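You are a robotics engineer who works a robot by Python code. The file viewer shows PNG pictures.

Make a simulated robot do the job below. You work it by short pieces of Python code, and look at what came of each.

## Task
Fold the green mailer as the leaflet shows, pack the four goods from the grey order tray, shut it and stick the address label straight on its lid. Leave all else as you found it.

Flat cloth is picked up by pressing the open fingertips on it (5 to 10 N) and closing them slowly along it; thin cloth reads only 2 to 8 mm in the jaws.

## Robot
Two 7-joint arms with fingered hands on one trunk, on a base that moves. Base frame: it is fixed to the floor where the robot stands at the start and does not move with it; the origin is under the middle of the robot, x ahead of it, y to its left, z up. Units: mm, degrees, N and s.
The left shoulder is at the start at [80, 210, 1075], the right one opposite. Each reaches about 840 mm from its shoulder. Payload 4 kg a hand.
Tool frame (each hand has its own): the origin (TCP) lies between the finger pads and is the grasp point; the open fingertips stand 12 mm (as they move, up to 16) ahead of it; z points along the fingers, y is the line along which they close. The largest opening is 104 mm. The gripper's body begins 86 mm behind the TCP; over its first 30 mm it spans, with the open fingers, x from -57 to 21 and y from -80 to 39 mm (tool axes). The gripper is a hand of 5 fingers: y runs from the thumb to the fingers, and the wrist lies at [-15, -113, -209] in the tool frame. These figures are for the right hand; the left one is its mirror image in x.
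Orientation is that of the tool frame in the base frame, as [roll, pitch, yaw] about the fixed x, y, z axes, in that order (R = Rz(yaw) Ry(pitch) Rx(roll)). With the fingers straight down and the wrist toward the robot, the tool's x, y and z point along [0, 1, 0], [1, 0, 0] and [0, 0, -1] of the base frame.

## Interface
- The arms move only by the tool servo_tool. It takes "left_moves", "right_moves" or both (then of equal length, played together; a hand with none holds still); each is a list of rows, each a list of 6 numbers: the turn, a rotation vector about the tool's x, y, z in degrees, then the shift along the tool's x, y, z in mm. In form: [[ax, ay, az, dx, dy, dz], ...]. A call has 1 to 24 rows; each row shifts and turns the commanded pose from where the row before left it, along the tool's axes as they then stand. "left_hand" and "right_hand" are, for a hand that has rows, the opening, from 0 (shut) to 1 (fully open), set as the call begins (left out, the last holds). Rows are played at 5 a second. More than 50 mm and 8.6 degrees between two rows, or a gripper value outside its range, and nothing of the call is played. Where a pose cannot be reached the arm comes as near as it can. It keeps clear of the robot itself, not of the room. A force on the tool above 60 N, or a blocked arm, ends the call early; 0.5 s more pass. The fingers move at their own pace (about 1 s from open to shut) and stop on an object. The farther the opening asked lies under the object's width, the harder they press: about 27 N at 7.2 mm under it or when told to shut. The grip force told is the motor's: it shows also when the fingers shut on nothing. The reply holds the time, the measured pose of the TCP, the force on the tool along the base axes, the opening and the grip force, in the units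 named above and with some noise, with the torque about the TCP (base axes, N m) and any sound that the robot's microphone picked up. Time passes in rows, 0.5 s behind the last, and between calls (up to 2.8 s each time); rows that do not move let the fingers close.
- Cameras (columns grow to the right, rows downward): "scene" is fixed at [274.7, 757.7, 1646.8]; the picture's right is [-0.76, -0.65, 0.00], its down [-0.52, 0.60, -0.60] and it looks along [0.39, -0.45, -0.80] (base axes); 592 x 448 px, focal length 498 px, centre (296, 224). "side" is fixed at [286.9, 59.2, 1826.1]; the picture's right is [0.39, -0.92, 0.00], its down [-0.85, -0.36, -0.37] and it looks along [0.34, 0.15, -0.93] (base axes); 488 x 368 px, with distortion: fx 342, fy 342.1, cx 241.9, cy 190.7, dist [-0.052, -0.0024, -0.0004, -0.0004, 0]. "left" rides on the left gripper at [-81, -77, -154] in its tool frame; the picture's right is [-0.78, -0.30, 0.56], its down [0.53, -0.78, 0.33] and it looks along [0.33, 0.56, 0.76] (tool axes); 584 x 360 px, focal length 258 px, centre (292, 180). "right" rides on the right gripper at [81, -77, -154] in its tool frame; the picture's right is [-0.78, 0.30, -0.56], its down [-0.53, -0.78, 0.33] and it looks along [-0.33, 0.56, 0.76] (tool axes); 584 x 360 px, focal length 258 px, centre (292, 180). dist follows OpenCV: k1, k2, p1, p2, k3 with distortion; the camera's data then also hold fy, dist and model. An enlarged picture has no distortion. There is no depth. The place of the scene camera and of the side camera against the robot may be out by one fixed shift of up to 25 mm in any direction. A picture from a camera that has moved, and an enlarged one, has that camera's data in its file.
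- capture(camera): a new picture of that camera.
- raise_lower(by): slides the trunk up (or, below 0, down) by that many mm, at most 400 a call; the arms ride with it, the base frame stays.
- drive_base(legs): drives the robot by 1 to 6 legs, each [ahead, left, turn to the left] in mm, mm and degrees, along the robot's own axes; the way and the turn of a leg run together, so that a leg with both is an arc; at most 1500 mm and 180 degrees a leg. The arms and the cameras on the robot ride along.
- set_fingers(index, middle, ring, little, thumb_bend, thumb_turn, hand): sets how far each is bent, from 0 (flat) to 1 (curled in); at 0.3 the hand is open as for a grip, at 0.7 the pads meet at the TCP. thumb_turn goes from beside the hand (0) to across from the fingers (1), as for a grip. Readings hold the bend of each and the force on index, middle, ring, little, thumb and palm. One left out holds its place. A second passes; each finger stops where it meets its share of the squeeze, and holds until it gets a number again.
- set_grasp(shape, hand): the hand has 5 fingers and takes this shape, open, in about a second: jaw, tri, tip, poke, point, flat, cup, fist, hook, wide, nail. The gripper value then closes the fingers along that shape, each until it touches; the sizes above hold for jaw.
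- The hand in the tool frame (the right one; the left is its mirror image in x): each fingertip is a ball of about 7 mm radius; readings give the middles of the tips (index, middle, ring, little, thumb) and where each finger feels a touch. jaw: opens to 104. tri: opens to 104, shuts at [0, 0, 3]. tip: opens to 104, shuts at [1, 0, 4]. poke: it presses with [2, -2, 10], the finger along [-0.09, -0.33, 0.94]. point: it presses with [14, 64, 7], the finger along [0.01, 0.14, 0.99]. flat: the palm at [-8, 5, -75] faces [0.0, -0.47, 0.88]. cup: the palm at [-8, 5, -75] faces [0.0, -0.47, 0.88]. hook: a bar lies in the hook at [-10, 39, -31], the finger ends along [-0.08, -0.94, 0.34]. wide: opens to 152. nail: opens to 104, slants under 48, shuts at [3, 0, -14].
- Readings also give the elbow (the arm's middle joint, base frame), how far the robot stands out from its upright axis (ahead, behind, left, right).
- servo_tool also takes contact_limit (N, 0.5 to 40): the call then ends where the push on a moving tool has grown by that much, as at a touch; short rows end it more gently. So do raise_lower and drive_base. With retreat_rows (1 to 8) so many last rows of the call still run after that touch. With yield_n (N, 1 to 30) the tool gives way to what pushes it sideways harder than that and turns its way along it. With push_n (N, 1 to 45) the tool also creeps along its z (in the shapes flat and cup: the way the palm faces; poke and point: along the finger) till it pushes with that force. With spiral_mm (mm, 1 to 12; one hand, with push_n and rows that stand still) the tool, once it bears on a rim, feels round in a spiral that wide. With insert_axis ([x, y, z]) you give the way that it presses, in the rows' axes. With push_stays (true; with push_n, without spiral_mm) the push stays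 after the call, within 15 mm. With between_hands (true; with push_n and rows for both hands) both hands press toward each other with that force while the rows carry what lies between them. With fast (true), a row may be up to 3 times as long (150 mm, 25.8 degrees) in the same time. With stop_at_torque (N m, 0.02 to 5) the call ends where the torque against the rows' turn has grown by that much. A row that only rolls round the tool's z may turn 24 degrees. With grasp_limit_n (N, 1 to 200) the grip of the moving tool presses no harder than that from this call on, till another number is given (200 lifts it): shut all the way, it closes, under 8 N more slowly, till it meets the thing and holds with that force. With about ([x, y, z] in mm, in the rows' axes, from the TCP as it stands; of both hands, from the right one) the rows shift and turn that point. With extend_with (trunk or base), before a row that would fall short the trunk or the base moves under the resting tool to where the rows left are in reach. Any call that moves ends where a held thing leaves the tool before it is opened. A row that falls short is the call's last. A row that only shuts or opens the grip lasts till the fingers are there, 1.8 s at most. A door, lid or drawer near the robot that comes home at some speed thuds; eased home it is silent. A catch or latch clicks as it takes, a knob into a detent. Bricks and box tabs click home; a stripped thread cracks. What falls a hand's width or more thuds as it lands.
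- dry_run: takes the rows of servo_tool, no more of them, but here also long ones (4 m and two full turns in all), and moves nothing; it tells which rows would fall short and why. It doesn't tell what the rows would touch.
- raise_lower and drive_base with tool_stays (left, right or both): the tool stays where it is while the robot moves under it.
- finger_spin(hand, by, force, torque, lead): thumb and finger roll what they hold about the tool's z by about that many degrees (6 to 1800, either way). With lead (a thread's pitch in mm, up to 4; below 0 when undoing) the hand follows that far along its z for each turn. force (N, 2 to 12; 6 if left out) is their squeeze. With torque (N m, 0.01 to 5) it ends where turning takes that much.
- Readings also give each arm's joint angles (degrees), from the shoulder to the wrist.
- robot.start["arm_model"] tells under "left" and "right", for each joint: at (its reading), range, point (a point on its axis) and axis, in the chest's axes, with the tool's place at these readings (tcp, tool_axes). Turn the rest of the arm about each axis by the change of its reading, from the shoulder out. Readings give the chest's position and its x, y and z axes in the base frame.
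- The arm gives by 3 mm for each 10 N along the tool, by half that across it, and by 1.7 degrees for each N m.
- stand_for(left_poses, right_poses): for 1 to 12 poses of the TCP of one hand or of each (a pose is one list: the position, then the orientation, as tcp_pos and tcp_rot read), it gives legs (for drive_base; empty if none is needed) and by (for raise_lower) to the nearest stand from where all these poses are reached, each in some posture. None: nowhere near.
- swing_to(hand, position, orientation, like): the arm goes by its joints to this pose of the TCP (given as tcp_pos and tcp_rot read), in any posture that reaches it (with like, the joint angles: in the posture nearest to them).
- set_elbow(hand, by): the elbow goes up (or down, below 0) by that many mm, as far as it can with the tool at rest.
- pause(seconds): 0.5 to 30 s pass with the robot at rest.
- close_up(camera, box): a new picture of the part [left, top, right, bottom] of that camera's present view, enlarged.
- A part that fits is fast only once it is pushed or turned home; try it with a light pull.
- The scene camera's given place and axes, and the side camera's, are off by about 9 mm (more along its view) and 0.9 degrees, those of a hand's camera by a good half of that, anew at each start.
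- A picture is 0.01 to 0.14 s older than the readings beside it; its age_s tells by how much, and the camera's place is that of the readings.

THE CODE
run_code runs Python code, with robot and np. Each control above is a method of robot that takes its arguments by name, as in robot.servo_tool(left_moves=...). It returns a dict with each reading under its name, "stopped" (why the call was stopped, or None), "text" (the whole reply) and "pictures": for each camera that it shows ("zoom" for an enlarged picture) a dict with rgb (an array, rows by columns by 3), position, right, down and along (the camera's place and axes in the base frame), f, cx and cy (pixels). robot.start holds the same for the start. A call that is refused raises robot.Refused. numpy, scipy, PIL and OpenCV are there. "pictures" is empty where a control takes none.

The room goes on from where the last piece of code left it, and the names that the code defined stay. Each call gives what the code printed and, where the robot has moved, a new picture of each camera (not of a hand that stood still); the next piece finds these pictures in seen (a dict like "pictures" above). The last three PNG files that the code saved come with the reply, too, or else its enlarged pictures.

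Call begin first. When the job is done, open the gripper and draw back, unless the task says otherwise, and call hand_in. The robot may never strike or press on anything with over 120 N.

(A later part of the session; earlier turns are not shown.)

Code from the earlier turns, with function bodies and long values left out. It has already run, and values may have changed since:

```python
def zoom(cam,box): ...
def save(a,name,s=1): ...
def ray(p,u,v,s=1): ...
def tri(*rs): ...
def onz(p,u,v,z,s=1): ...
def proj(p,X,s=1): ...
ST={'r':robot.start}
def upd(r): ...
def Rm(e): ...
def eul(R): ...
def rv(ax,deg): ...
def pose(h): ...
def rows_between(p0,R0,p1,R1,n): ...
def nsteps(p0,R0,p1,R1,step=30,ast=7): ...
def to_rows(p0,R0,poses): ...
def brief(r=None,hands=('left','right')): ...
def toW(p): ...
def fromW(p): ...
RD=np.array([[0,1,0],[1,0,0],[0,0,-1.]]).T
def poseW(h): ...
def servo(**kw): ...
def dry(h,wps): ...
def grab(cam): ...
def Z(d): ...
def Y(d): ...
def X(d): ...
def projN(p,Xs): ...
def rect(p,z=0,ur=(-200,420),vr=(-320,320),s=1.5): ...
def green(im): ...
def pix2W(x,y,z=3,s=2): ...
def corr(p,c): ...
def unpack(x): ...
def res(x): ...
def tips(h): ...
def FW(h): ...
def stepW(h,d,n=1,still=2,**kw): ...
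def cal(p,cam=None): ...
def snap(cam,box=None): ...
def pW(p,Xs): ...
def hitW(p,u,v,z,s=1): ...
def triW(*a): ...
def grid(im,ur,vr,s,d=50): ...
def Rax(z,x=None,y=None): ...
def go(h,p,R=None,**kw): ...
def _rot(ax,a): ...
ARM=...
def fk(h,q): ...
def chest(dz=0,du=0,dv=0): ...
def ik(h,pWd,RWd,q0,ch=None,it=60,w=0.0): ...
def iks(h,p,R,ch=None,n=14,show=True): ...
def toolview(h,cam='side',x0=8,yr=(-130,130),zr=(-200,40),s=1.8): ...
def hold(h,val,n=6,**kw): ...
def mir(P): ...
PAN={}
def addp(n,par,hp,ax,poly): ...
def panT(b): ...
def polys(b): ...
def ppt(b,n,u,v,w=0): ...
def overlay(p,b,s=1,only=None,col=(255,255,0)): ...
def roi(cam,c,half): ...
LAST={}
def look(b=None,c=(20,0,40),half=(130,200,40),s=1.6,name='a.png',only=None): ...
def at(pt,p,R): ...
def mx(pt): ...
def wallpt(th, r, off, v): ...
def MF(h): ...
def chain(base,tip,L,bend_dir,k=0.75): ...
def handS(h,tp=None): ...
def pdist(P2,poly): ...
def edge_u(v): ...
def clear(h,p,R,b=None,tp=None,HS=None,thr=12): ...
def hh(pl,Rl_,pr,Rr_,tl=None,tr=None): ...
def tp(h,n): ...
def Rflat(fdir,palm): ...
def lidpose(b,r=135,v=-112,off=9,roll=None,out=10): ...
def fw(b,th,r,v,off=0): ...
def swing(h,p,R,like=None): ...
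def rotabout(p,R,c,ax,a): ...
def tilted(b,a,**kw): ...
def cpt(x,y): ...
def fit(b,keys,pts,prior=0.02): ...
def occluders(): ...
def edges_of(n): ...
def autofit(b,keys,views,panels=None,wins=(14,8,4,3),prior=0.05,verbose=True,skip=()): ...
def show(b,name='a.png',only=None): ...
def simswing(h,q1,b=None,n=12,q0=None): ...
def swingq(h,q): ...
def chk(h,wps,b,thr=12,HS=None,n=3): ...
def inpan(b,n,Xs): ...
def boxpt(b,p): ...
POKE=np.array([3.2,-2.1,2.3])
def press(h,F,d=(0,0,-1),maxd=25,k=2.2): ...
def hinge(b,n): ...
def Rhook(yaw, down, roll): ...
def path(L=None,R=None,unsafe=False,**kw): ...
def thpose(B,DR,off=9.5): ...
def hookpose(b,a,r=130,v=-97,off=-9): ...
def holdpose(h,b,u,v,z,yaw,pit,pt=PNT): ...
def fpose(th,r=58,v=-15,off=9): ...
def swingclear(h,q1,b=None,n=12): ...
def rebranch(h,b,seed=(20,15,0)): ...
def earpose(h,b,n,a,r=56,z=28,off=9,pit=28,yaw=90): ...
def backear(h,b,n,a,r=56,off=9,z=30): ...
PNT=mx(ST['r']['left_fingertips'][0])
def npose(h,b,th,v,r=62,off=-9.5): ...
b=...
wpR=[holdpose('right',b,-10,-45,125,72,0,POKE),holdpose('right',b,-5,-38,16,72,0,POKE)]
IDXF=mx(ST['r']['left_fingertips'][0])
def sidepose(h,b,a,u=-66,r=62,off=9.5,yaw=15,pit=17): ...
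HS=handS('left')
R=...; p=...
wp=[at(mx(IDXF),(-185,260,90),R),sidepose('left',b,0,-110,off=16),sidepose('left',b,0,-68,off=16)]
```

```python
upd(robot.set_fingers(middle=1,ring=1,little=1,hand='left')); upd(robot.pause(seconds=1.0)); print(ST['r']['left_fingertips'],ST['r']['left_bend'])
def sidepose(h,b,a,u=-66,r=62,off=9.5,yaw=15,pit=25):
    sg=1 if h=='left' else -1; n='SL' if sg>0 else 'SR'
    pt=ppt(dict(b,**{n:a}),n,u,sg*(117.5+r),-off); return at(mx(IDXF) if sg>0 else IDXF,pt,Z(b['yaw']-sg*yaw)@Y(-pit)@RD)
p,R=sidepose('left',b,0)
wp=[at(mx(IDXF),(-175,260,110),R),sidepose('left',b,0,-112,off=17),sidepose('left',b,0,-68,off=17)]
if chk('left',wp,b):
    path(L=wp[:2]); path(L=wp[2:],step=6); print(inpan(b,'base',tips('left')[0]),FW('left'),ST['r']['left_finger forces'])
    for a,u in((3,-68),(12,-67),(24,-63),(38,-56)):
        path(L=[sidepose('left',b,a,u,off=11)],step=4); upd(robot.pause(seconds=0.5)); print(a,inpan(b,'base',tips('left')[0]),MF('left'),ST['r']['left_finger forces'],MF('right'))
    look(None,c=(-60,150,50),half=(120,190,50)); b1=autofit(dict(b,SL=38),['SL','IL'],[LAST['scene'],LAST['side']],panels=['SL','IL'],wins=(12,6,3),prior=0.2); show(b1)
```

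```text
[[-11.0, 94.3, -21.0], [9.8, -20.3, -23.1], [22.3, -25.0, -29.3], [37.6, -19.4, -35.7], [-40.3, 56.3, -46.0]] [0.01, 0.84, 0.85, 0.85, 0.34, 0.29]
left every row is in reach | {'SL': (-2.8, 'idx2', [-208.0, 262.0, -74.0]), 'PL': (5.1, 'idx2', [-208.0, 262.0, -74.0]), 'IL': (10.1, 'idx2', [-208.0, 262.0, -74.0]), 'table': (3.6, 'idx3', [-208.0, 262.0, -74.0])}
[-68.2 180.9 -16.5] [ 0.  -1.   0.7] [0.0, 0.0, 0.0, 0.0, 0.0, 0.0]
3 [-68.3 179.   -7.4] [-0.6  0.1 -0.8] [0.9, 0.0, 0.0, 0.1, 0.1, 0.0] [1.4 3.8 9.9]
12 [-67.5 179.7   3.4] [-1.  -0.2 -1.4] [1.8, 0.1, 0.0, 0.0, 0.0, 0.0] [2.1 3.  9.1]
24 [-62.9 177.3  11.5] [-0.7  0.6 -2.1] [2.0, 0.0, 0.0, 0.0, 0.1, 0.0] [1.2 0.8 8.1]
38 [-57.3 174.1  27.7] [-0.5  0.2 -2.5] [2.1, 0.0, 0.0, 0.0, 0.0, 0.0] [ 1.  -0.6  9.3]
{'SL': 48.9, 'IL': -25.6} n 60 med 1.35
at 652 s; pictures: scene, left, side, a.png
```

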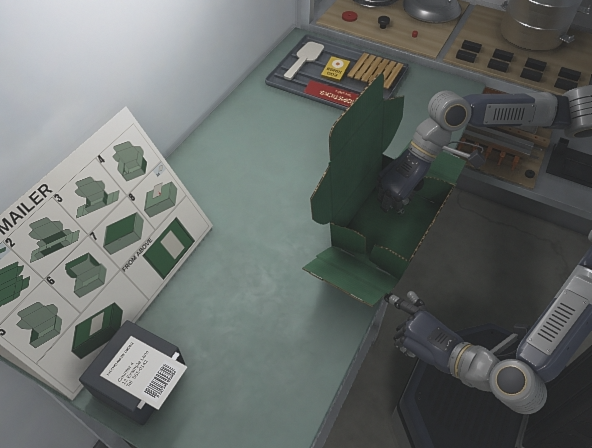

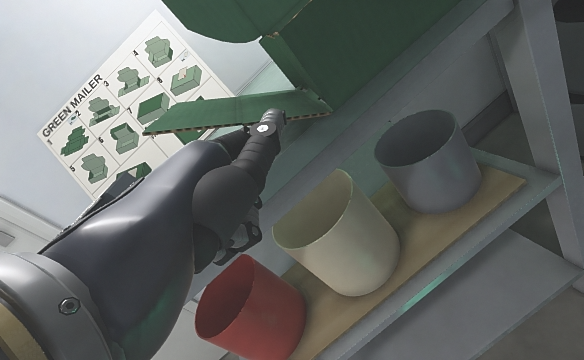

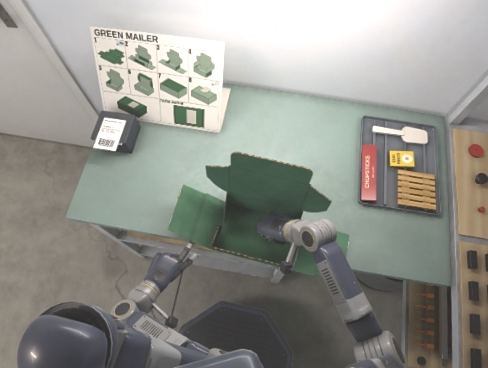

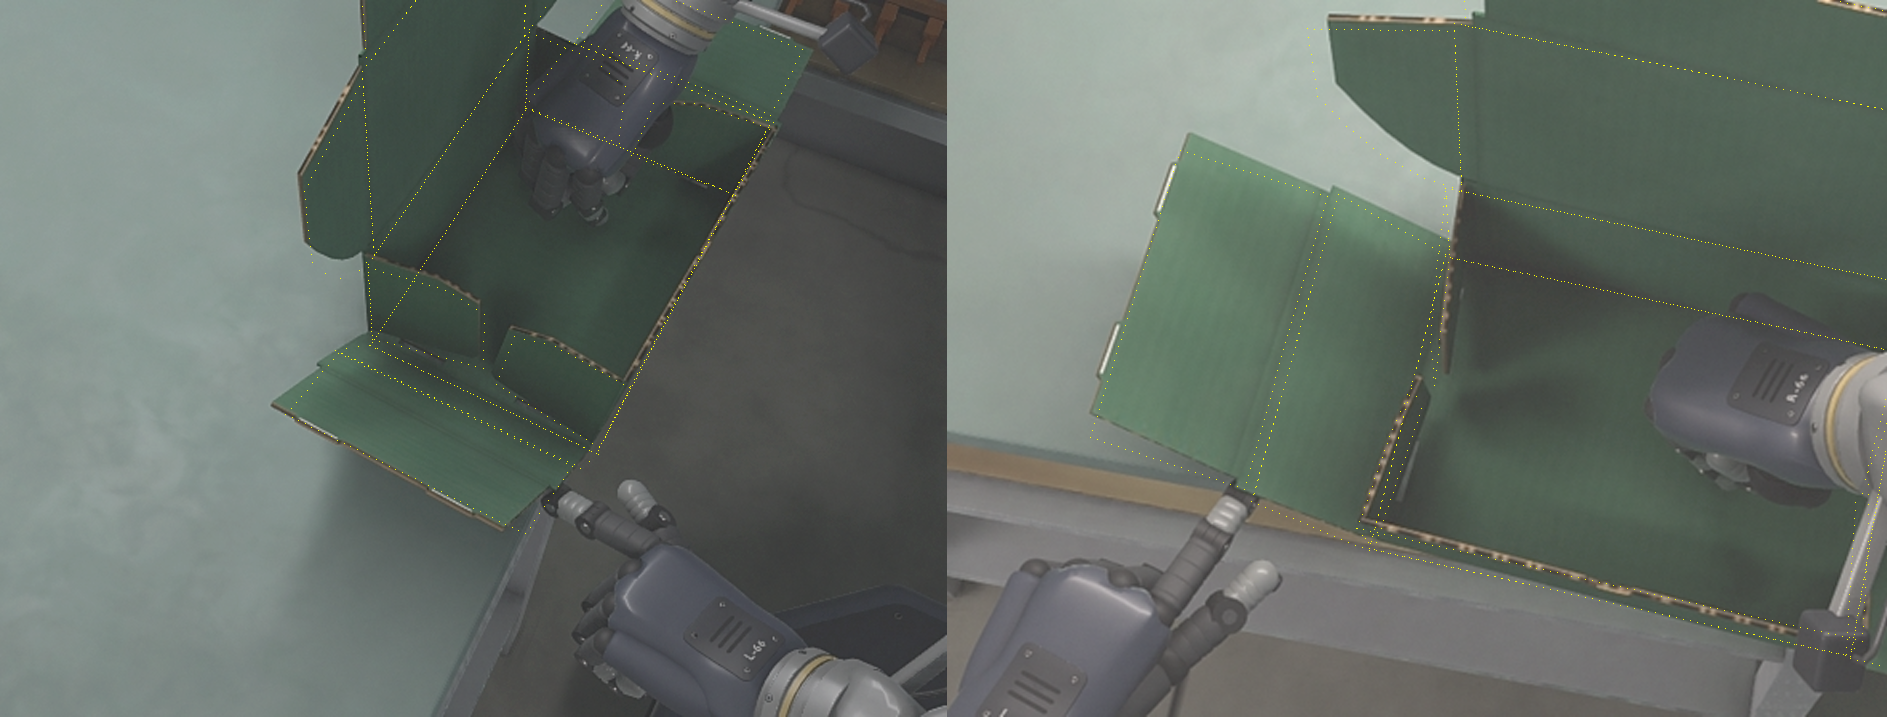

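```python
brief(); print(tips('right')[0],ST['r']['right_fingertips'][0],chest()[0])
press('right',20)
look(None,c=(-60,100,50),half=(120,230,60)); b=autofit(dict(b,SL=36,IL=0),['u','v','yaw','roll','SL','F','B'],[LAST['scene'],LAST['side']],wins=(10,6,3),prior=0.2); show(b); brief()
print(inpan(b,'SL',tips('left')[0]))
```

```text
L W [-196.7  255.9  -27.9] rot [154.9   0.   85.6] F [-0.2  1.3 -2.6] w 38.4 ff [2.1, 0.0, 0.0, 0.0, 0.0, 0.0] j [85, -41, -8, 103, 58, -79, -115]
R W [-71.1  13.2   8.8] rot [179.6   0.2 172.1] F [ 0.8 -1.2  9.9] w 0.0 ff [9.6, 0.1, 0.0, 0.1, 0.0, 0.0] j [48, 30, -83, 89, 53, -63, -42]
[-77.7   6.7   9.8] [4.1, -8.2, -1.1] [-496.4   53.4  449.4]
press right moved 5.0 F [ 3.3  0.9 18.1] ff [18.3, 0.0, 0.0, 0.1, 0.1, 0.1]
{'u': -68.2, 'v': 47.5, 'yaw': -2.2, 'roll': 0.6, 'SL': 35.7, 'F': 85.0, 'B': 83.3} n 524 med 1.0
L W [-196.8  256.3  -28.1] rot [155.2   0.1  85.5] F [ 0.4  0.1 -1.1] w 38.8 ff [2.0, 0.0, 0.1, 0.0, 0.1, 0.0] j [85, -41, -8, 103, 58, -79, -115]
R W [-70.5  15.4   8. ] rot [179.4   0.3 172.1] F [ 3.6  2.1 18.3] w 0.0 ff [18.3, 0.0, 0.0, 0.1, 0.1, 0.1] j [48, 30, -83, 89, 53, -63, -42]
[-65.  179.7 -13.5]
at 653 s; pictures: scene, side, a.png
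```

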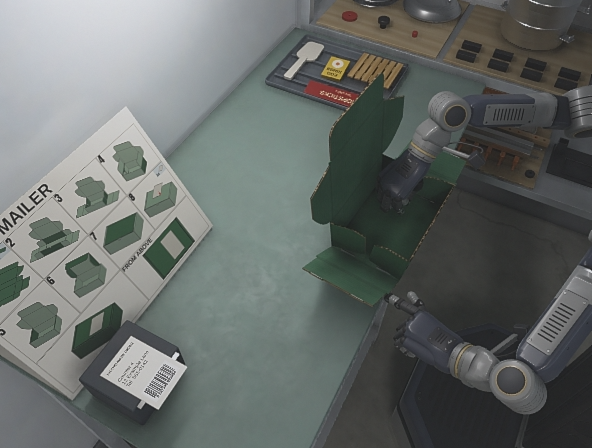

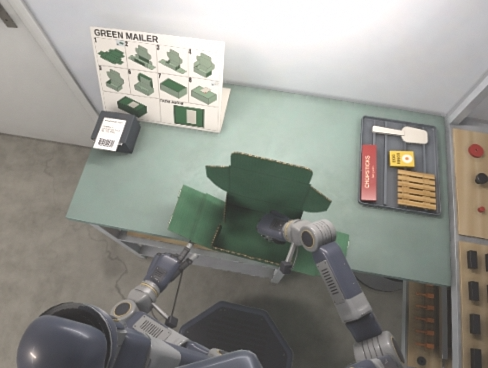

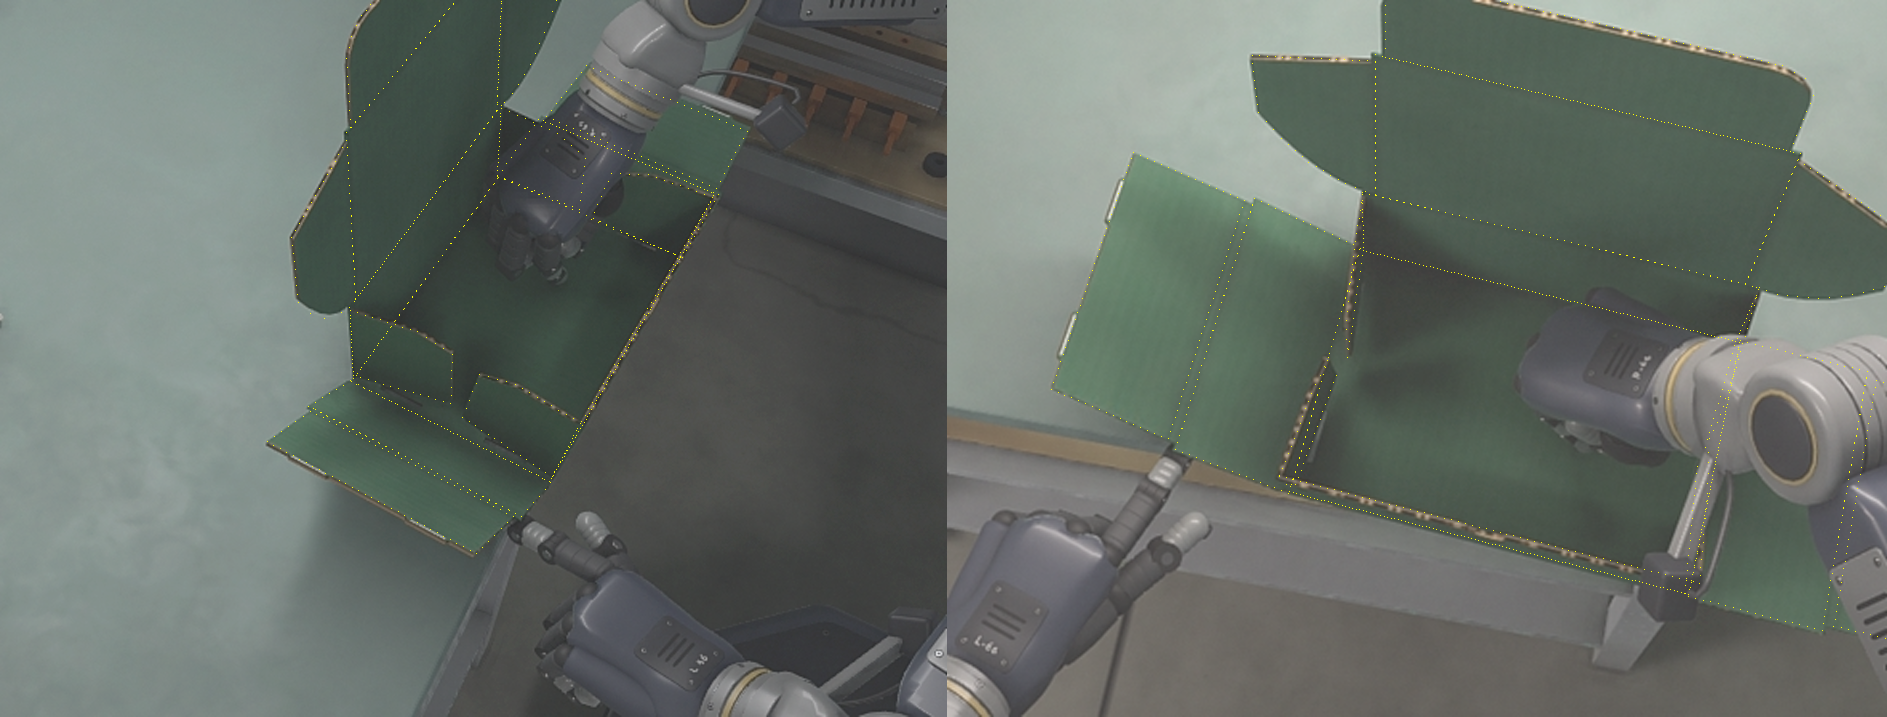

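```python
b['roll']=0
wp=[sidepose('left',b,a,u,off=10,r=61) for a,u in((48,-58),(60,-54),(72,-52),(82,-52),(89,-52))]
print(dry('left',wp).split('\n')[0]); print(clear('left',*wp[-1],dict(b,SL=89)))
for w_ in wp:
    path(L=[w_],step=4); upd(robot.pause(seconds=0.5)); print(inpan(b,'base',tips('left')[0]),MF('left'),ST['r']['left_finger forces'],MF('right'))
look(None,c=(-60,130,70),half=(120,170,70)); b=autofit(dict(b,SL=87),['u','v','yaw','SL','F','B'],[LAST['scene'],LAST['side']],wins=(8,5,3),prior=0.2); show(b)
```

```text
every row is in reach
{'F': (10.7, 'th3'), 'eFL': (7.4, 'idx3'), 'SL': (1.3, 'idx3'), 'PL': (5.5, 'idx2'), 'IL': (7.9, 'idx2')}
[-60.2 166.5  37.6] [-0.6  1.1 -1. ] [1.7, 0.0, 0.0, 0.1, 0.0, 0.0] [ 3.1  0.7 18.2]
[-55.4 159.8  46.3] [-0.4  1.5 -1.5] [1.9, 0.0, 0.1, 0.0, 0.1, 0.0] [ 3.2  0.7 17.6]
[-52.6 145.9  52.8] [-0.7  1.9 -0.9] [1.9, 0.0, 0.0, 0.1, 0.0, 0.0] [ 2.9  0.8 17.6]
[-51.9 137.3  58.7] [ 0.6  1.2 -0.8] [1.5, 0.0, 0.0, 0.1, 0.0, 0.1] [ 3.   0.8 17.6]
[-52.2 130.4  60. ] [ 0.6  1.7 -0.4] [1.5, 0.0, 0.0, 0.0, 0.1, 0.0] [ 3.3  1.3 18. ]
{'u': -67.8, 'v': 47.9, 'yaw': -2.3, 'SL': 87.2, 'F': 84.6, 'B': 83.4} n 404 med 0.73
at 661 s; pictures: scene, left, side, a.png
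```

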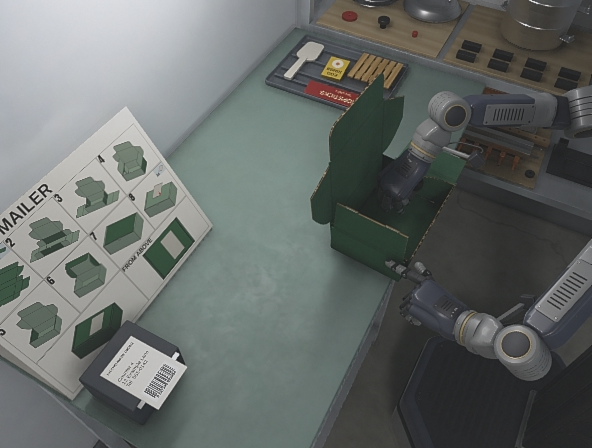

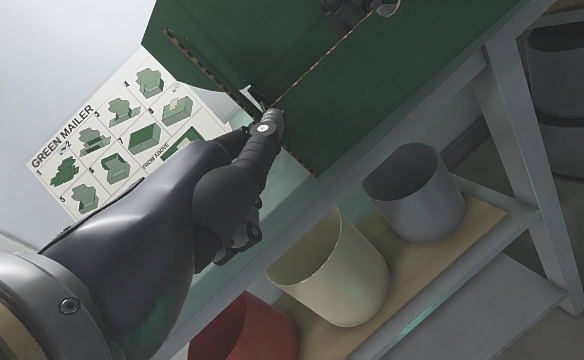

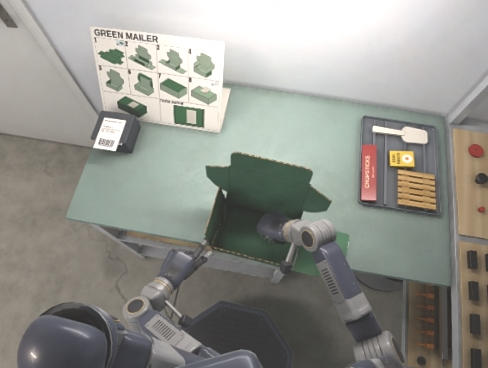

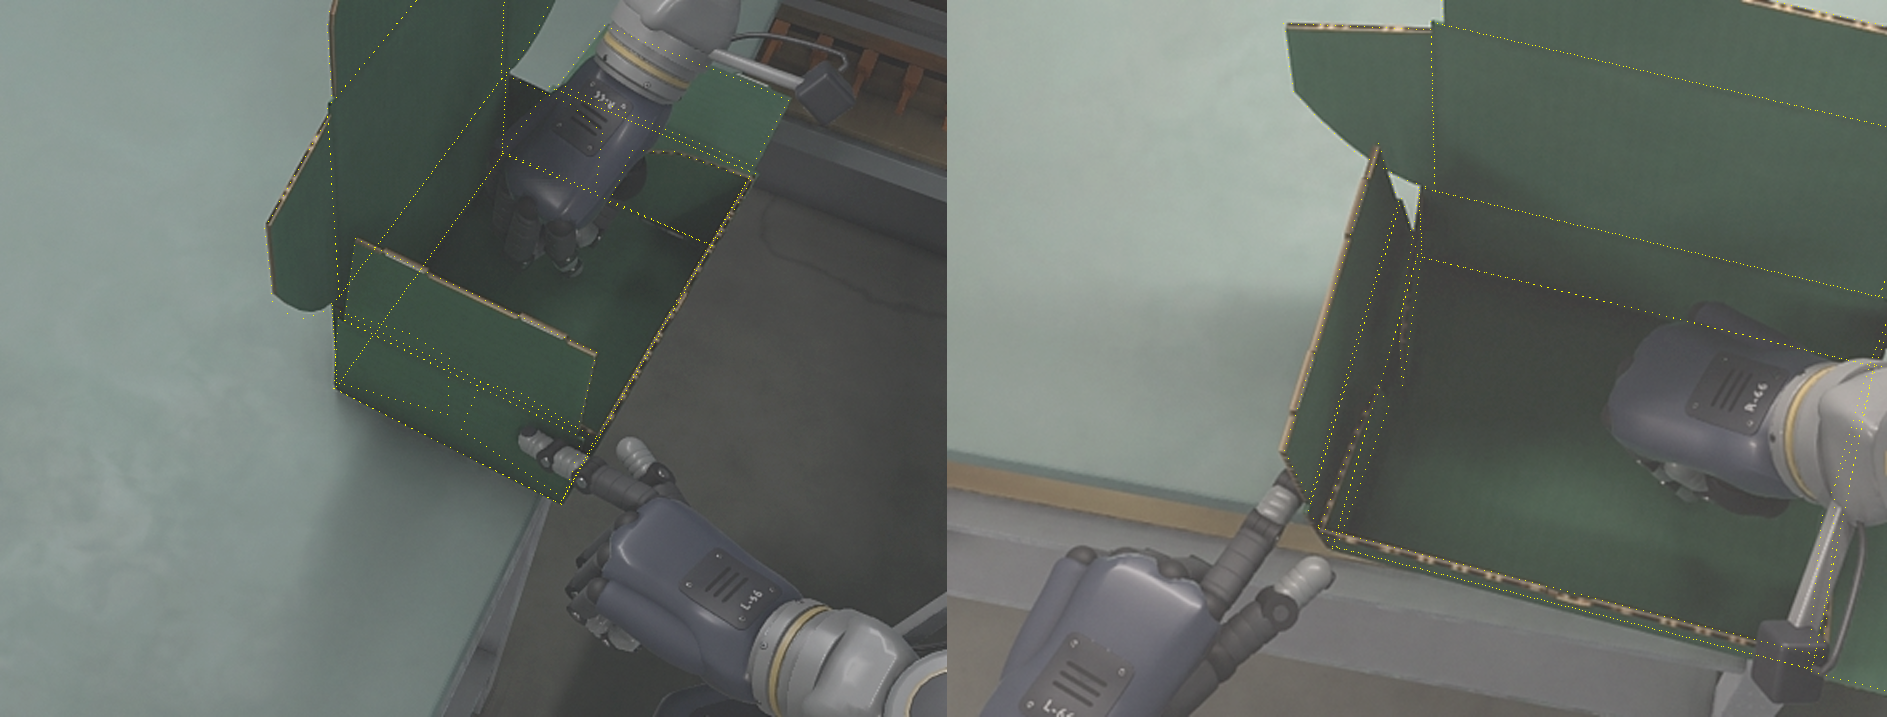

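```python
r=robot.pause(seconds=0.5); upd(r); brief(r,['left','right'])
print(b)
look(b)
```

```text
L W [-185.1  211.7    4.1] rot [155.1   0.   83.4] F [ 0.5  1.5 -0.1] w 40.0 ff [1.1, 0.1, 0.0, 0.0, 0.0, 0.1] j [84, -50, -12, 111, 55, -76, -115]
R W [-70.6  15.4   7.8] rot [179.5   0.3 172.1] F [ 1.3  2.1 17.8] w 0.0 ff [17.6, 0.0, 0.1, 0.0, 0.1, 0.0] j [48, 30, -83, 89, 53, -63, -42]
{'u': -67.8, 'v': 47.9, 'yaw': -2.3, 'z': 1.4, 'F': 84.6, 'pitch': 0, 'B': 83.4, 'lid': -0.5, 'roll': 0, 'DR': 12.6, 'eBR': 94.8, 'DL': -0.5, 'eBL': 98.1, 'eFR': 96.5, 'eFL': 95.0, 'SL': 87.2, 'IL': 0}
at 662 s; pictures: scene, side, a.png
```

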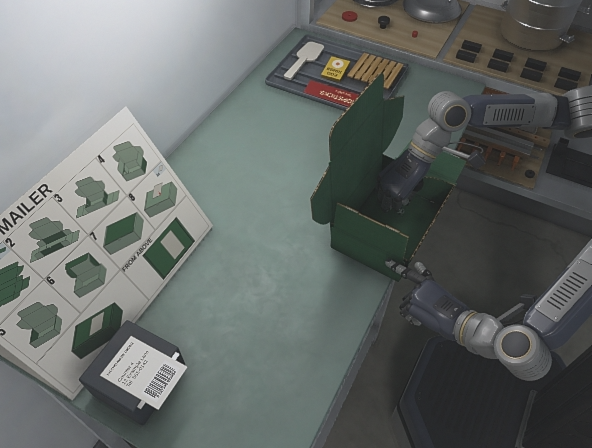

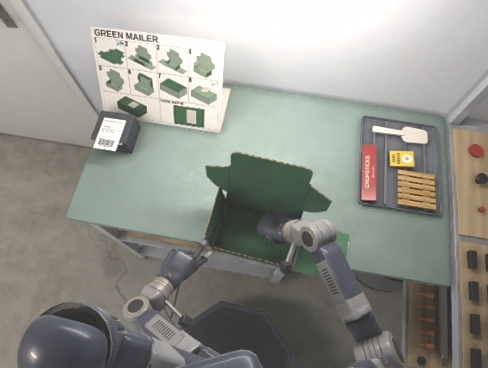

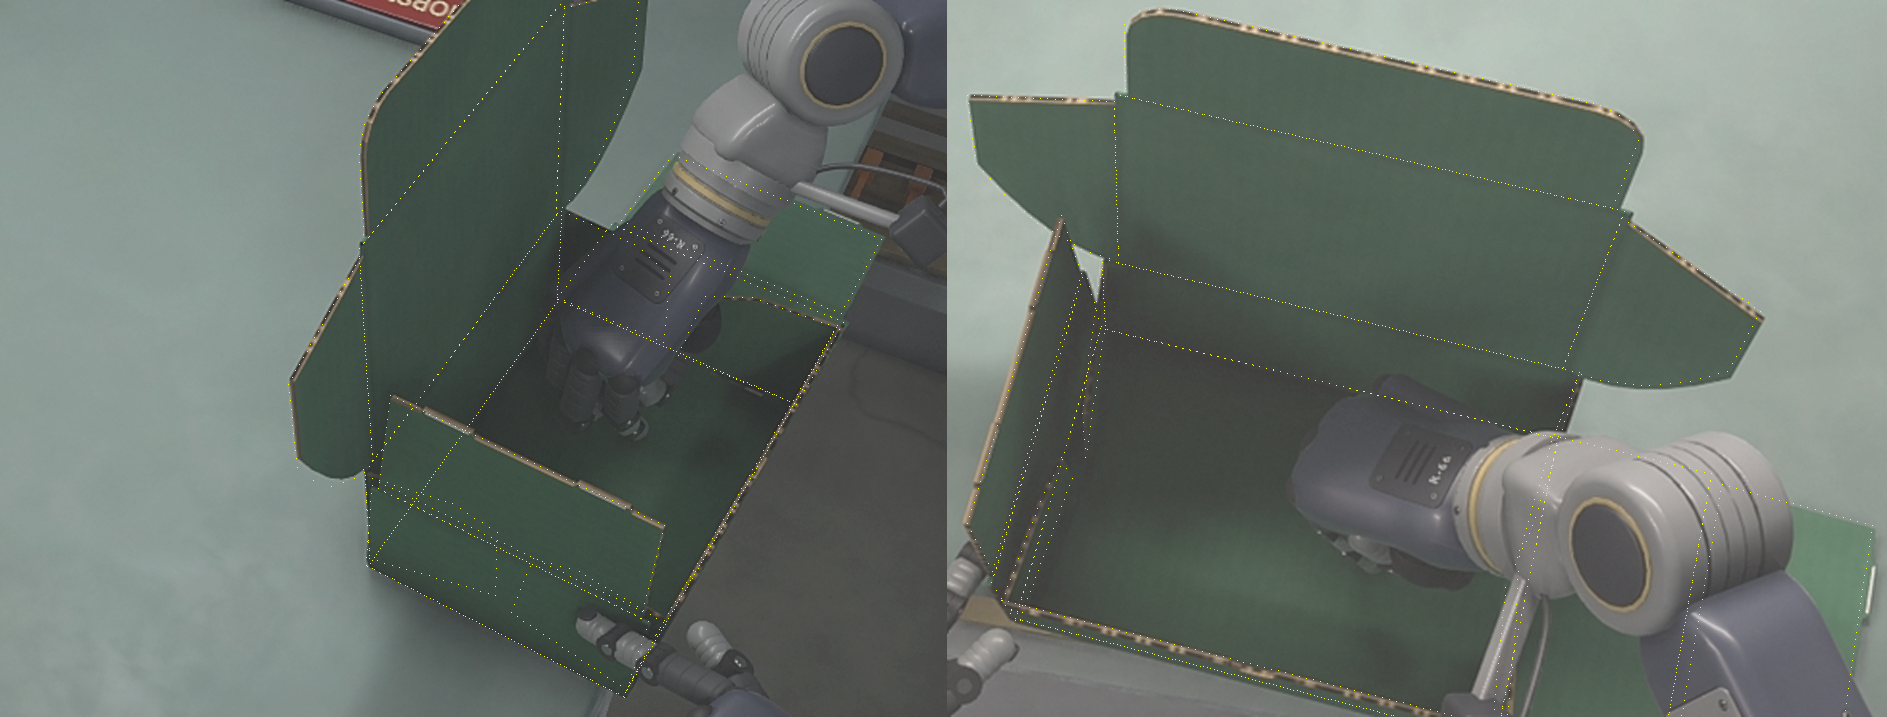

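```python
for n in ['SL','PL','IL','eFL','eBL','DL','T','F','B','lid']: print(n,{k:(np.round(v,1).tolist() if not isinstance(v,(str,type(None))) else v) for k,v in PAN[n].items()})
p,R=poseW('left')
w=[(p+[-10,50,0],R),(p+[-30,110,30],R),(p+[-30,130,170],R)]
if chk('left',w,None):
    r=path(L=w); brief(r,['left','right'])
```

```text
SL {'par': 'base', 'hp': [0.0, 117.5, 0.0], 'ax': [1.0, 0.0, 0.0], 'poly': [[-78.0, 117.5, 0.0], [77.0, 117.5, 0.0], [77.0, 194.0, 0.0], [-78.0, 194.0, 0.0]]}
PL {'par': 'SL', 'hp': [0.0, 194.0, 0.0], 'ax': [1.0, 0.0, 0.0], 'poly': [[-74.0, 194.0, 0.0], [73.0, 194.0, 0.0], [73.0, 200.0, 0.0], [-74.0, 200.0, 0.0]]}
IL {'par': 'PL', 'hp': [0.0, 200.0, 0.0], 'ax': [1.0, 0.0, 0.0], 'poly': [[-74.0, 200.0, 0.0], [73.0, 200.0, 0.0], [70.5, 274.0, 0.0], [-72.0, 274.0, 0.0]]}
eFL {'par': 'F', 'hp': [0.0, 115.0, 0.0], 'ax': [1.0, 0.0, 0.0], 'poly': [[-80.0, 115.0, 0.0], [-80.0, 187.0, 0.0], [-134.0, 187.0, 0.0], [-147.0, 163.0, 0.0], [-150.0, 115.0, 0.0]]}
eBL {'par': 'B', 'hp': [0.0, 115.0, 0.0], 'ax': [1.0, 0.0, 0.0], 'poly': [[80.0, 115.0, 0.0], [80.0, 187.0, 0.0], [133.0, 187.0, 0.0], [146.0, 163.0, 0.0], [149.0, 115.0, 0.0]]}
DL {'par': 'lid', 'hp': [0.0, 107.0, 0.0], 'ax': [1.0, 0.0, 0.0], 'poly': [[153.0, 107.0, 0.0], [157.0, 125.0, 0.0], [172.0, 146.0, 0.0], [192.0, 161.0, 0.0], [214.0, 173.0, 0.0], [271.0, 173.0, 0.0], [294.0, 107.0, 0.0]]}
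T {'par': 'lid', 'hp': [300.0, 0.0, 0.0], 'ax': [0.0, -1.0, 0.0], 'poly': [[300.0, -102.0, 0.0], [300.0, 102.0, 0.0], [352.0, 102.0, 0.0], [364.0, 96.0, 0.0], [370.0, 84.0, 0.0], [370.0, -84.0, 0.0], [364.0, -96.0, 0.0], [352.0, -102.0, 0.0]]}
F {'par': 'base', 'hp': [-77.0, 0.0, 0.0], 'ax': [0.0, 1.0, 0.0], 'poly': [[-77.0, -115.0, 0.0], [-77.0, 115.0, 0.0], [-152.0, 115.0, 0.0], [-152.0, -115.0, 0.0]]}
B {'par': 'base', 'hp': [76.0, 0.0, 0.0], 'ax': [0.0, -1.0, 0.0], 'poly': [[76.0, -115.0, 0.0], [76.0, 115.0, 0.0], [152.0, 115.0, 0.0], [152.0, -115.0, 0.0]]}
lid {'par': 'B', 'hp': [152.0, 0.0, 0.0], 'ax': [0.0, -1.0, 0.0], 'poly': [[152.0, -107.0, 0.0], [152.0, 107.0, 0.0], [300.0, 107.0, 0.0], [300.0, -107.0, 0.0]]}
left every row is in reach | {}
L W [-214.4  342.   173.3] rot [155.1  -0.1  83.2] F [-0.3  0.4  0.2] w 38.7 ff [0.0, 0.0, 0.0, 0.0, 0.0, 0.1] j [82, -18, -1, 133, 67, -108, -71]
R W [-70.6  15.6   7.9] rot [179.5   0.3 172.1] F [ 4.2  0.9 18.7] w 0.0 ff [18.0, 0.1, 0.0, 0.0, 0.0, 0.1] j [48, 30, -83, 89, 53, -63, -42]
at 664 s; pictures: scene, left, side
```

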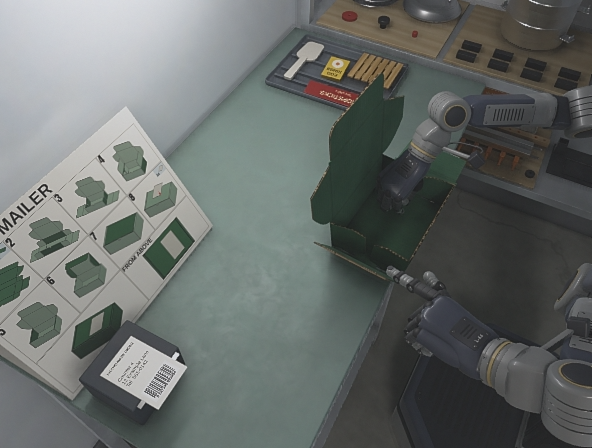

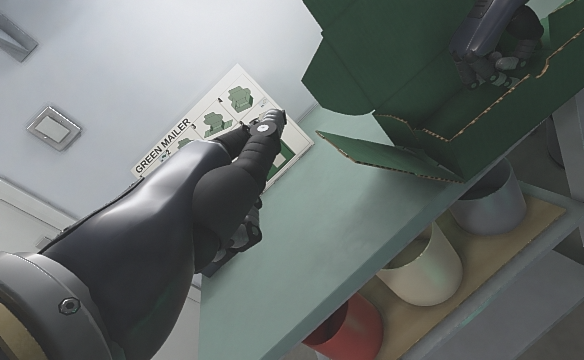

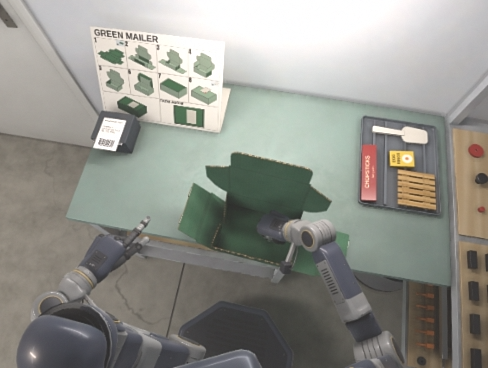

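```python
r=upd(robot.set_grasp(shape='jaw',hand='left')); brief(r,['left'])
print(tips('left'))
print({k:v for k,v in r.items() if k.startswith('left')})
b['SL']=55
look(b)
b=autofit(b,['u','v','yaw','SL','F','B','eFL','eBL','DR'],[LAST['scene'],LAST['side']]);show(b)
```

```text
L W [-214.1  341.9  172.9] rot [155.1  -0.1  83.3] F [ 0.1 -0.5 -0.2] w 98.2 ff [0.1, 0.0, 0.1, 0.0, 0.0, 0.0] j [82, -18, -1, 133, 67, -108, -71]
[[-163.   319.2  196.4]
 [-161.6  336.2  190.8]
 [-161.9  353.   192.1]
 [-165.   370.7  207. ]
 [-261.5  348.8  146.5]]
{'left_tcp_pos': [335.5, 388.4, 954.2], 'left_tcp_rot': [155.1, -0.1, 83.3], 'left_wrist_force': [0.2, -0.5, -0.2], 'left_torque': [-0.04, 0.01, -0.03], 'left_gripper_width': 98.2, 'left_finger_force': 0.1, 'left_shape': 'jaw', 'left_bend': [0.29, 0.33, 0.37, 0.41, 0.33, 0.92], 'left_finger forces': [0.1, 0.0, 0.1, 0.0, 0.0, 0.0], 'left_fingertips': [[-6.3, 60.3, 2.1], [10.4, 54.5, 5.6], [26.3, 50.2, 2.2], [42.3, 48.9, -14.8], [-7.7, -54.0, 4.0]], 'left_joint angles': [81.6, -17.7, -1.1, 132.9, 66.8, -108.5, -70.8], 'left_elbow': [156.1, 162.8, 950.5]}
{'u': -68.3, 'v': 46.7, 'yaw': -2.4, 'SL': 54.4, 'F': 84.9, 'B': 83.3, 'eFL': 95.5, 'eBL': 97.1, 'DR': 16.9} n 526 med 0.88
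at 665 s; pictures: scene, left, side, a.png
```

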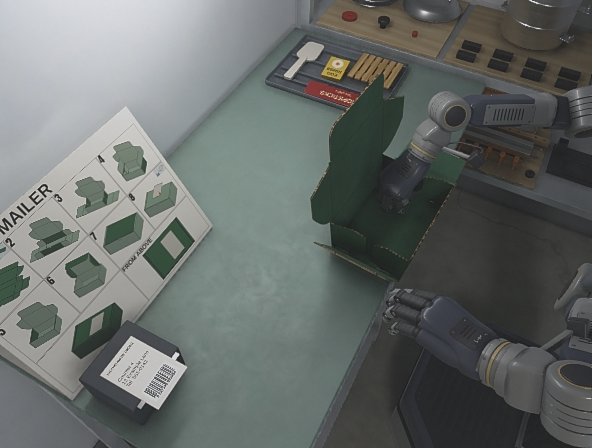

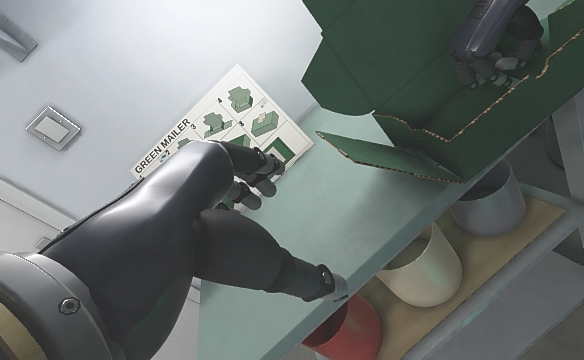

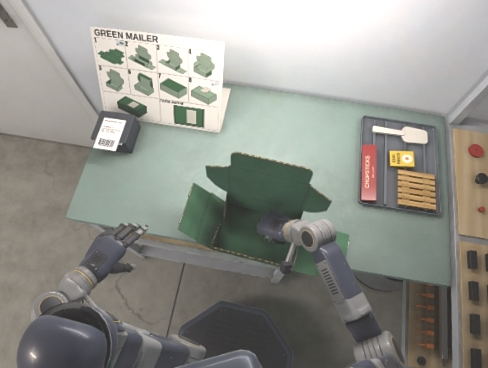

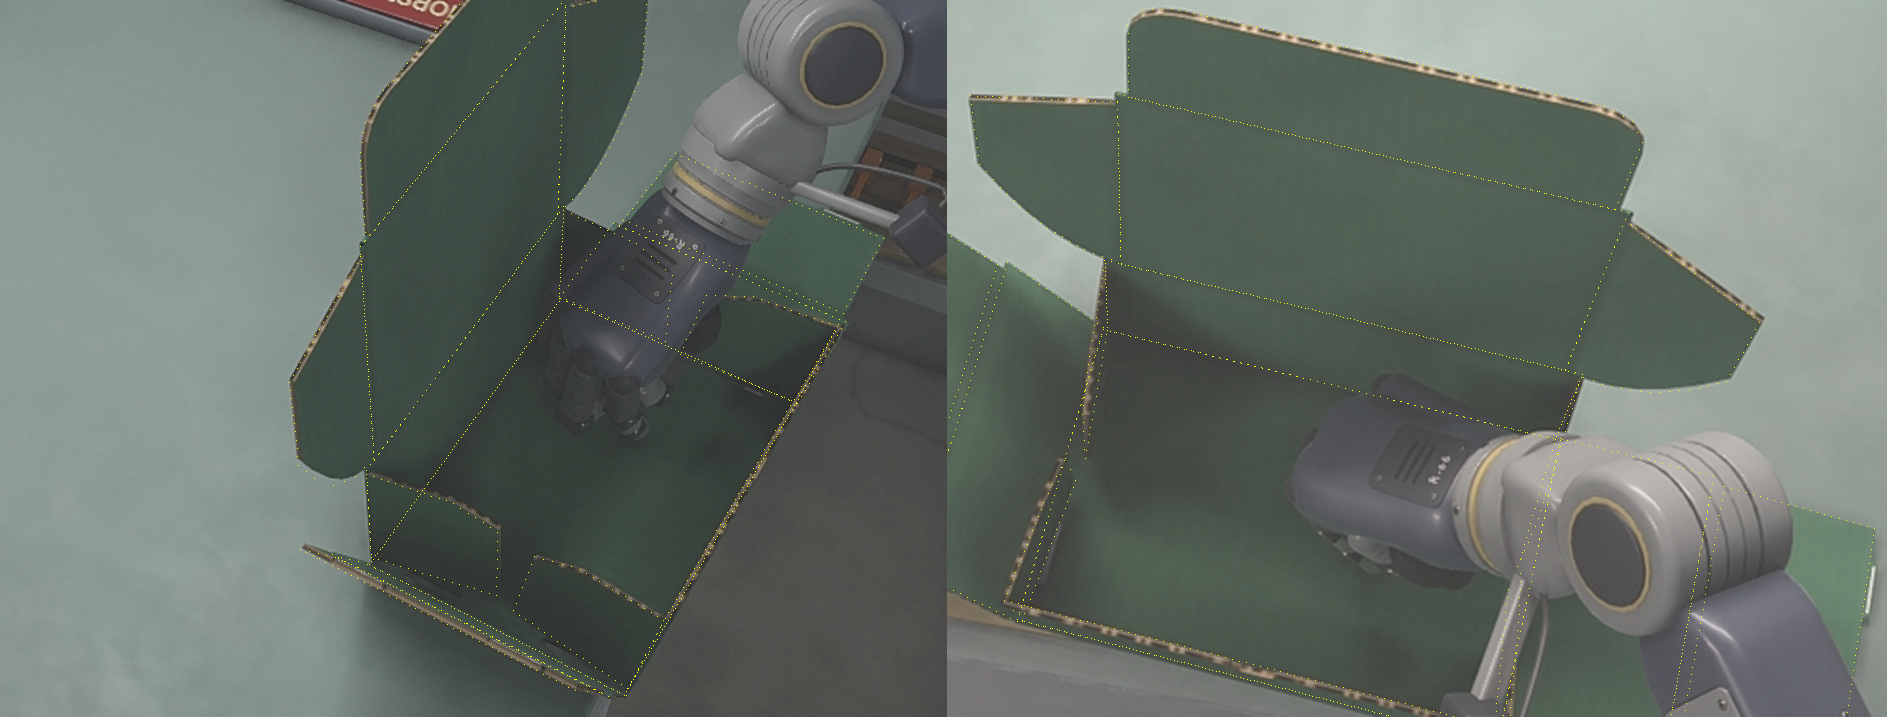

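```python
print(ARM['left']['rg'].tolist(),chest()[0])
JO=np.array([[6,59,3],[-11,59,4],[-28,60,0],[-43,57,-19],[0,-60,2]],float);JC=np.array([[6,7,4],[-11,7,4],[-27,8,0],[-42,10,-12],[0,-8,3]],float)
def jawtips(h,val):
    t=JC+(JO-JC)*val
    if h=='left': t=t*[-1,1,1]
    return t
def rollpose(h,b,v,z,pit,val,u=-4,yaw=90,which=1):
    sg=1 if h=='left' else -1
    R=Z(b['yaw']-sg*yaw)@Y(-pit)@RD
    return at(jawtips(h,val)[which],boxpt(b,(u,sg*v,z)),R)
def sideposeV(a,r,off): 
    a=np.radians(a); return 117.5+r*np.cos(a)+off*np.sin(a), 1.4+r*np.sin(a)-off*np.cos(a)
for val in (1,0.6):
  for a,pit in ((54,55),(54,45),(70,45),(90,45),(90,30)):
    v,z=sideposeV(a,138,8.5); p,R=rollpose('left',b,v,z,pit,val)
    print(val,a,pit,round(v),round(z),clear('left',p,R,dict(b,SL=a),tp=jawtips('left',val)))
    if val==1: iks('left',p,R)
for v,z,pit,val in ((61,87,24,.55),(70,49,0,.4),(103,28,0,.1)):
    p,R=rollpose('left',b,v,z,pit,val); print(v,z); iks('left',p,R)
```

```text
[[-107.0, 107.0], [-66.0, 124.0], [-147.0, 147.0], [2.0, 147.0], [-164.0, 164.0], [-115.0, 115.0], [-172.0, 172.0]] [-497.    54.   448.6]
1 54 55 205 108 {'IL': (-2.0, 'mid2'), 'table': (3.7, 'th3')}
   [ 50  51 -91  23 -29 110  52] margin 5 elbow [-285.  455.  260.] 
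   [  45   60 -140   23 -161 -109 -139] margin 3 elbow [-238.  461.  313.] 
1 54 45 205 108 {'IL': (-5.2, 'mid2')}
   [ 57  45 -67  40 -60 106  65] margin 9 elbow [-323.  449.  233.] 
   [  57   44  -63   40  116 -107 -114] margin 8 elbow [-323.  443.  227.] cur
1 70 45 173 128 {'IL': (-0.2, 'mid3')}
   [ 63  51 -88  51 -44  95  67] margin 20 elbow [-333.  479.  258.] 
   [  60   41  -65   51  116 -103 -107] margin 12 elbow [-339.  438.  218.] cur
1 90 45 126 139 {'IL': (-0.2, 'mid3')}
   [ 64  48 -89  61 -46  87  72] margin 28 elbow [-340.  474.  249.] 
   [  60   37  -65   61  114  -97 -101] margin 18 elbow [-349.  422.  203.] cur
1 90 30 126 139 {'IL': (-0.2, 'mid3')}
   [ 66  48 -82  74 -65  85  87] margin 30 elbow [-349.  475.  247.] 
   [ 65  43 -73  74 108 -90 -90] margin 25 elbow [-352.  453.  225.] cur
   [ -5  87 135  74 100 110  17] margin 5 elbow [-122.  225.  448.] 
0.6 54 55 205 108 {'IL': (-8.3, 'mid2')}
0.6 54 45 205 108 {'IL': (-7.7, 'mid2')}
0.6 70 45 173 128 {'IL': (-6.6, 'mid2')}
0.6 90 45 126 139 {'IL': (-0.4, 'mid2')}
0.6 90 30 126 139 {'IL': (-5.1, 'mid2')}
61 87
   [ 59  49 -93  80 -68  66  93] margin 48 elbow [-320.  470.  254.] 
   [ 56  34 -73  80  93 -81 -83] margin 34 elbow [-345.  412.  198.] cur
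   [ 38  22 -38  80  75 -96 -85] margin 19 elbow [-352.  332.  164.] 
70 49
   [ 50  50 -90  87 -98  68 119] margin 47 elbow [-287.  454.  258.] 
   [ 49  43 -82  87  75 -76 -63] margin 39 elbow [-303.  430.  227.] cur
   [ 26  22 -36  87  50 -97 -74] margin 18 elbow [-338.  317.  165.] 
   [ -51   63  102   87  -37 -105 -135] margin 10 elbow [-264.   44.  315.] 
103 28
   [  53   45  -88   85 -101   71  113] margin 44 elbow [-306.  446.  238.] 
   [ 52  39 -80  85  73 -77 -68] margin 38 elbow [-319.  424.  215.] cur
   [  43   27  -58   85 -122   89  106] margin 26 elbow [-339.  361.  176.] 
   [-39  79 123  85 120  88  29] margin 24 elbow [-199.   65.  403.]
at 665 s; pictures: none, as the robot has not moved
```

```python
r=hold('left',1.0,n=4); print(r['left_fingertips'])
def liftW(h,b,a,r_=138,off=8.5,pit=48,yaw=70,u=-18):
    v,z=sideposeV(a,r_,off); return rollpose(h,b,v,z,pit,1,u=u,yaw=yaw,which=0)
pre=[rollpose('left',b,270,130,45,1,u=-40,yaw=60,which=0),liftW('left',b,54,off=35,pit=50,yaw=68)]
chk('left',pre,b)
seq=[(54,50,68),(63,47,73),(72,44,79),(81,42,85),(90,40,90)]
w=[liftW('left',b,a,pit=pt,yaw=y) for a,pt,y in seq]
for (a,pt,y),(p,R) in zip(seq,w): print(a,clear('left',p,R,dict(b,SL=a)))
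print(dry('left',pre+w))
```

```text
[[-6.0, 59.2, 3.0], [10.9, 59.0, 4.2], [28.1, 58.8, 0.5], [43.4, 57.0, -18.4], [-0.2, -59.9, 0.8]]
left every row is in reach | {'table': (-5.2, 'th3', [-85.0, 314.0, 49.0])}
54 {'IL': (-0.4, 'idx3'), 'table': (10.4, 'th3')}
63 {'IL': (-0.4, 'idx3')}
72 {'IL': (-0.4, 'idx3')}
81 {'IL': (-0.4, 'idx3')}
90 {'IL': (-1.0, 'mid3')}
every row is in reach
left fingertips at the last pose, as now bent (base frame): [[497.0, 247.0, 922.0], [514.0, 248.0, 921.0], [531.0, 253.0, 924.0], [544.0, 269.0, 937.0], [490.0, 339.0, 847.0]]
at 666 s; pictures: scene, side
```

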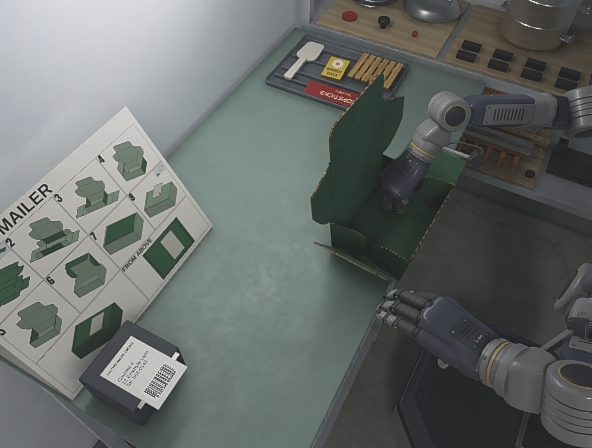

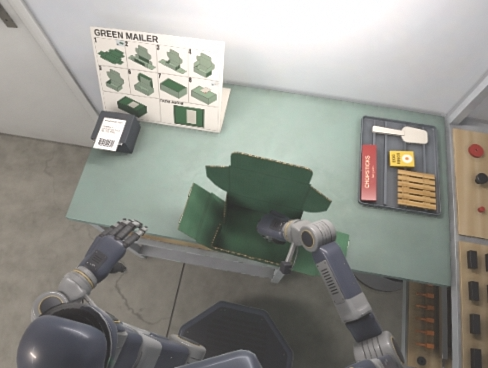

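```python
pre=[rollpose('left',b,280,135,45,1,u=-40,yaw=60,which=0),rollpose('left',b,235,112,47,1,u=-18,yaw=68,which=0)]
seq=[(56,47,68),(63,46,73),(72,44,79),(81,42,85),(87,40,90)]
w=[liftW('left',b,a,pit=pt,yaw=y) for a,pt,y in seq]
if chk('left',pre,b):
    r=path(L=pre); brief(r,['left'])
    r=path(L=w,step=12,ast=4); brief(r,['left','right'])
    b['SL']=87; look(b,c=(-60,150,60),half=(110,130,70))
```

```text
left every row is in reach | {}
L W [-85.9 322.4  72.3] rot [132.9   0.   30.2] F [-0.1  0.  -0.8] w 97.6 ff [0.0, 0.0, 0.1, 0.0, 0.0, 0.1] j [57, 22, -17, 60, 86, -111, -103]
L W [-71.7 227.5 102.2] rot [139.9   0.    8.5] F [-0.5  0.2 -0.5] w 97.8 ff [0.3, 0.2, 0.1, 0.0, 0.1, 0.0] j [43, 28, -27, 64, 88, -110, -96]
R W [-70.1  14.8   7.6] rot [179.5   0.3 172.1] F [ 3.2  0.6 17.1] w 0.0 ff [17.2, 0.0, 0.0, 0.0, 0.0, 0.0] j [48, 30, -83, 89, 53, -63, -42]
at 673 s; pictures: scene, left, side, a.png
```

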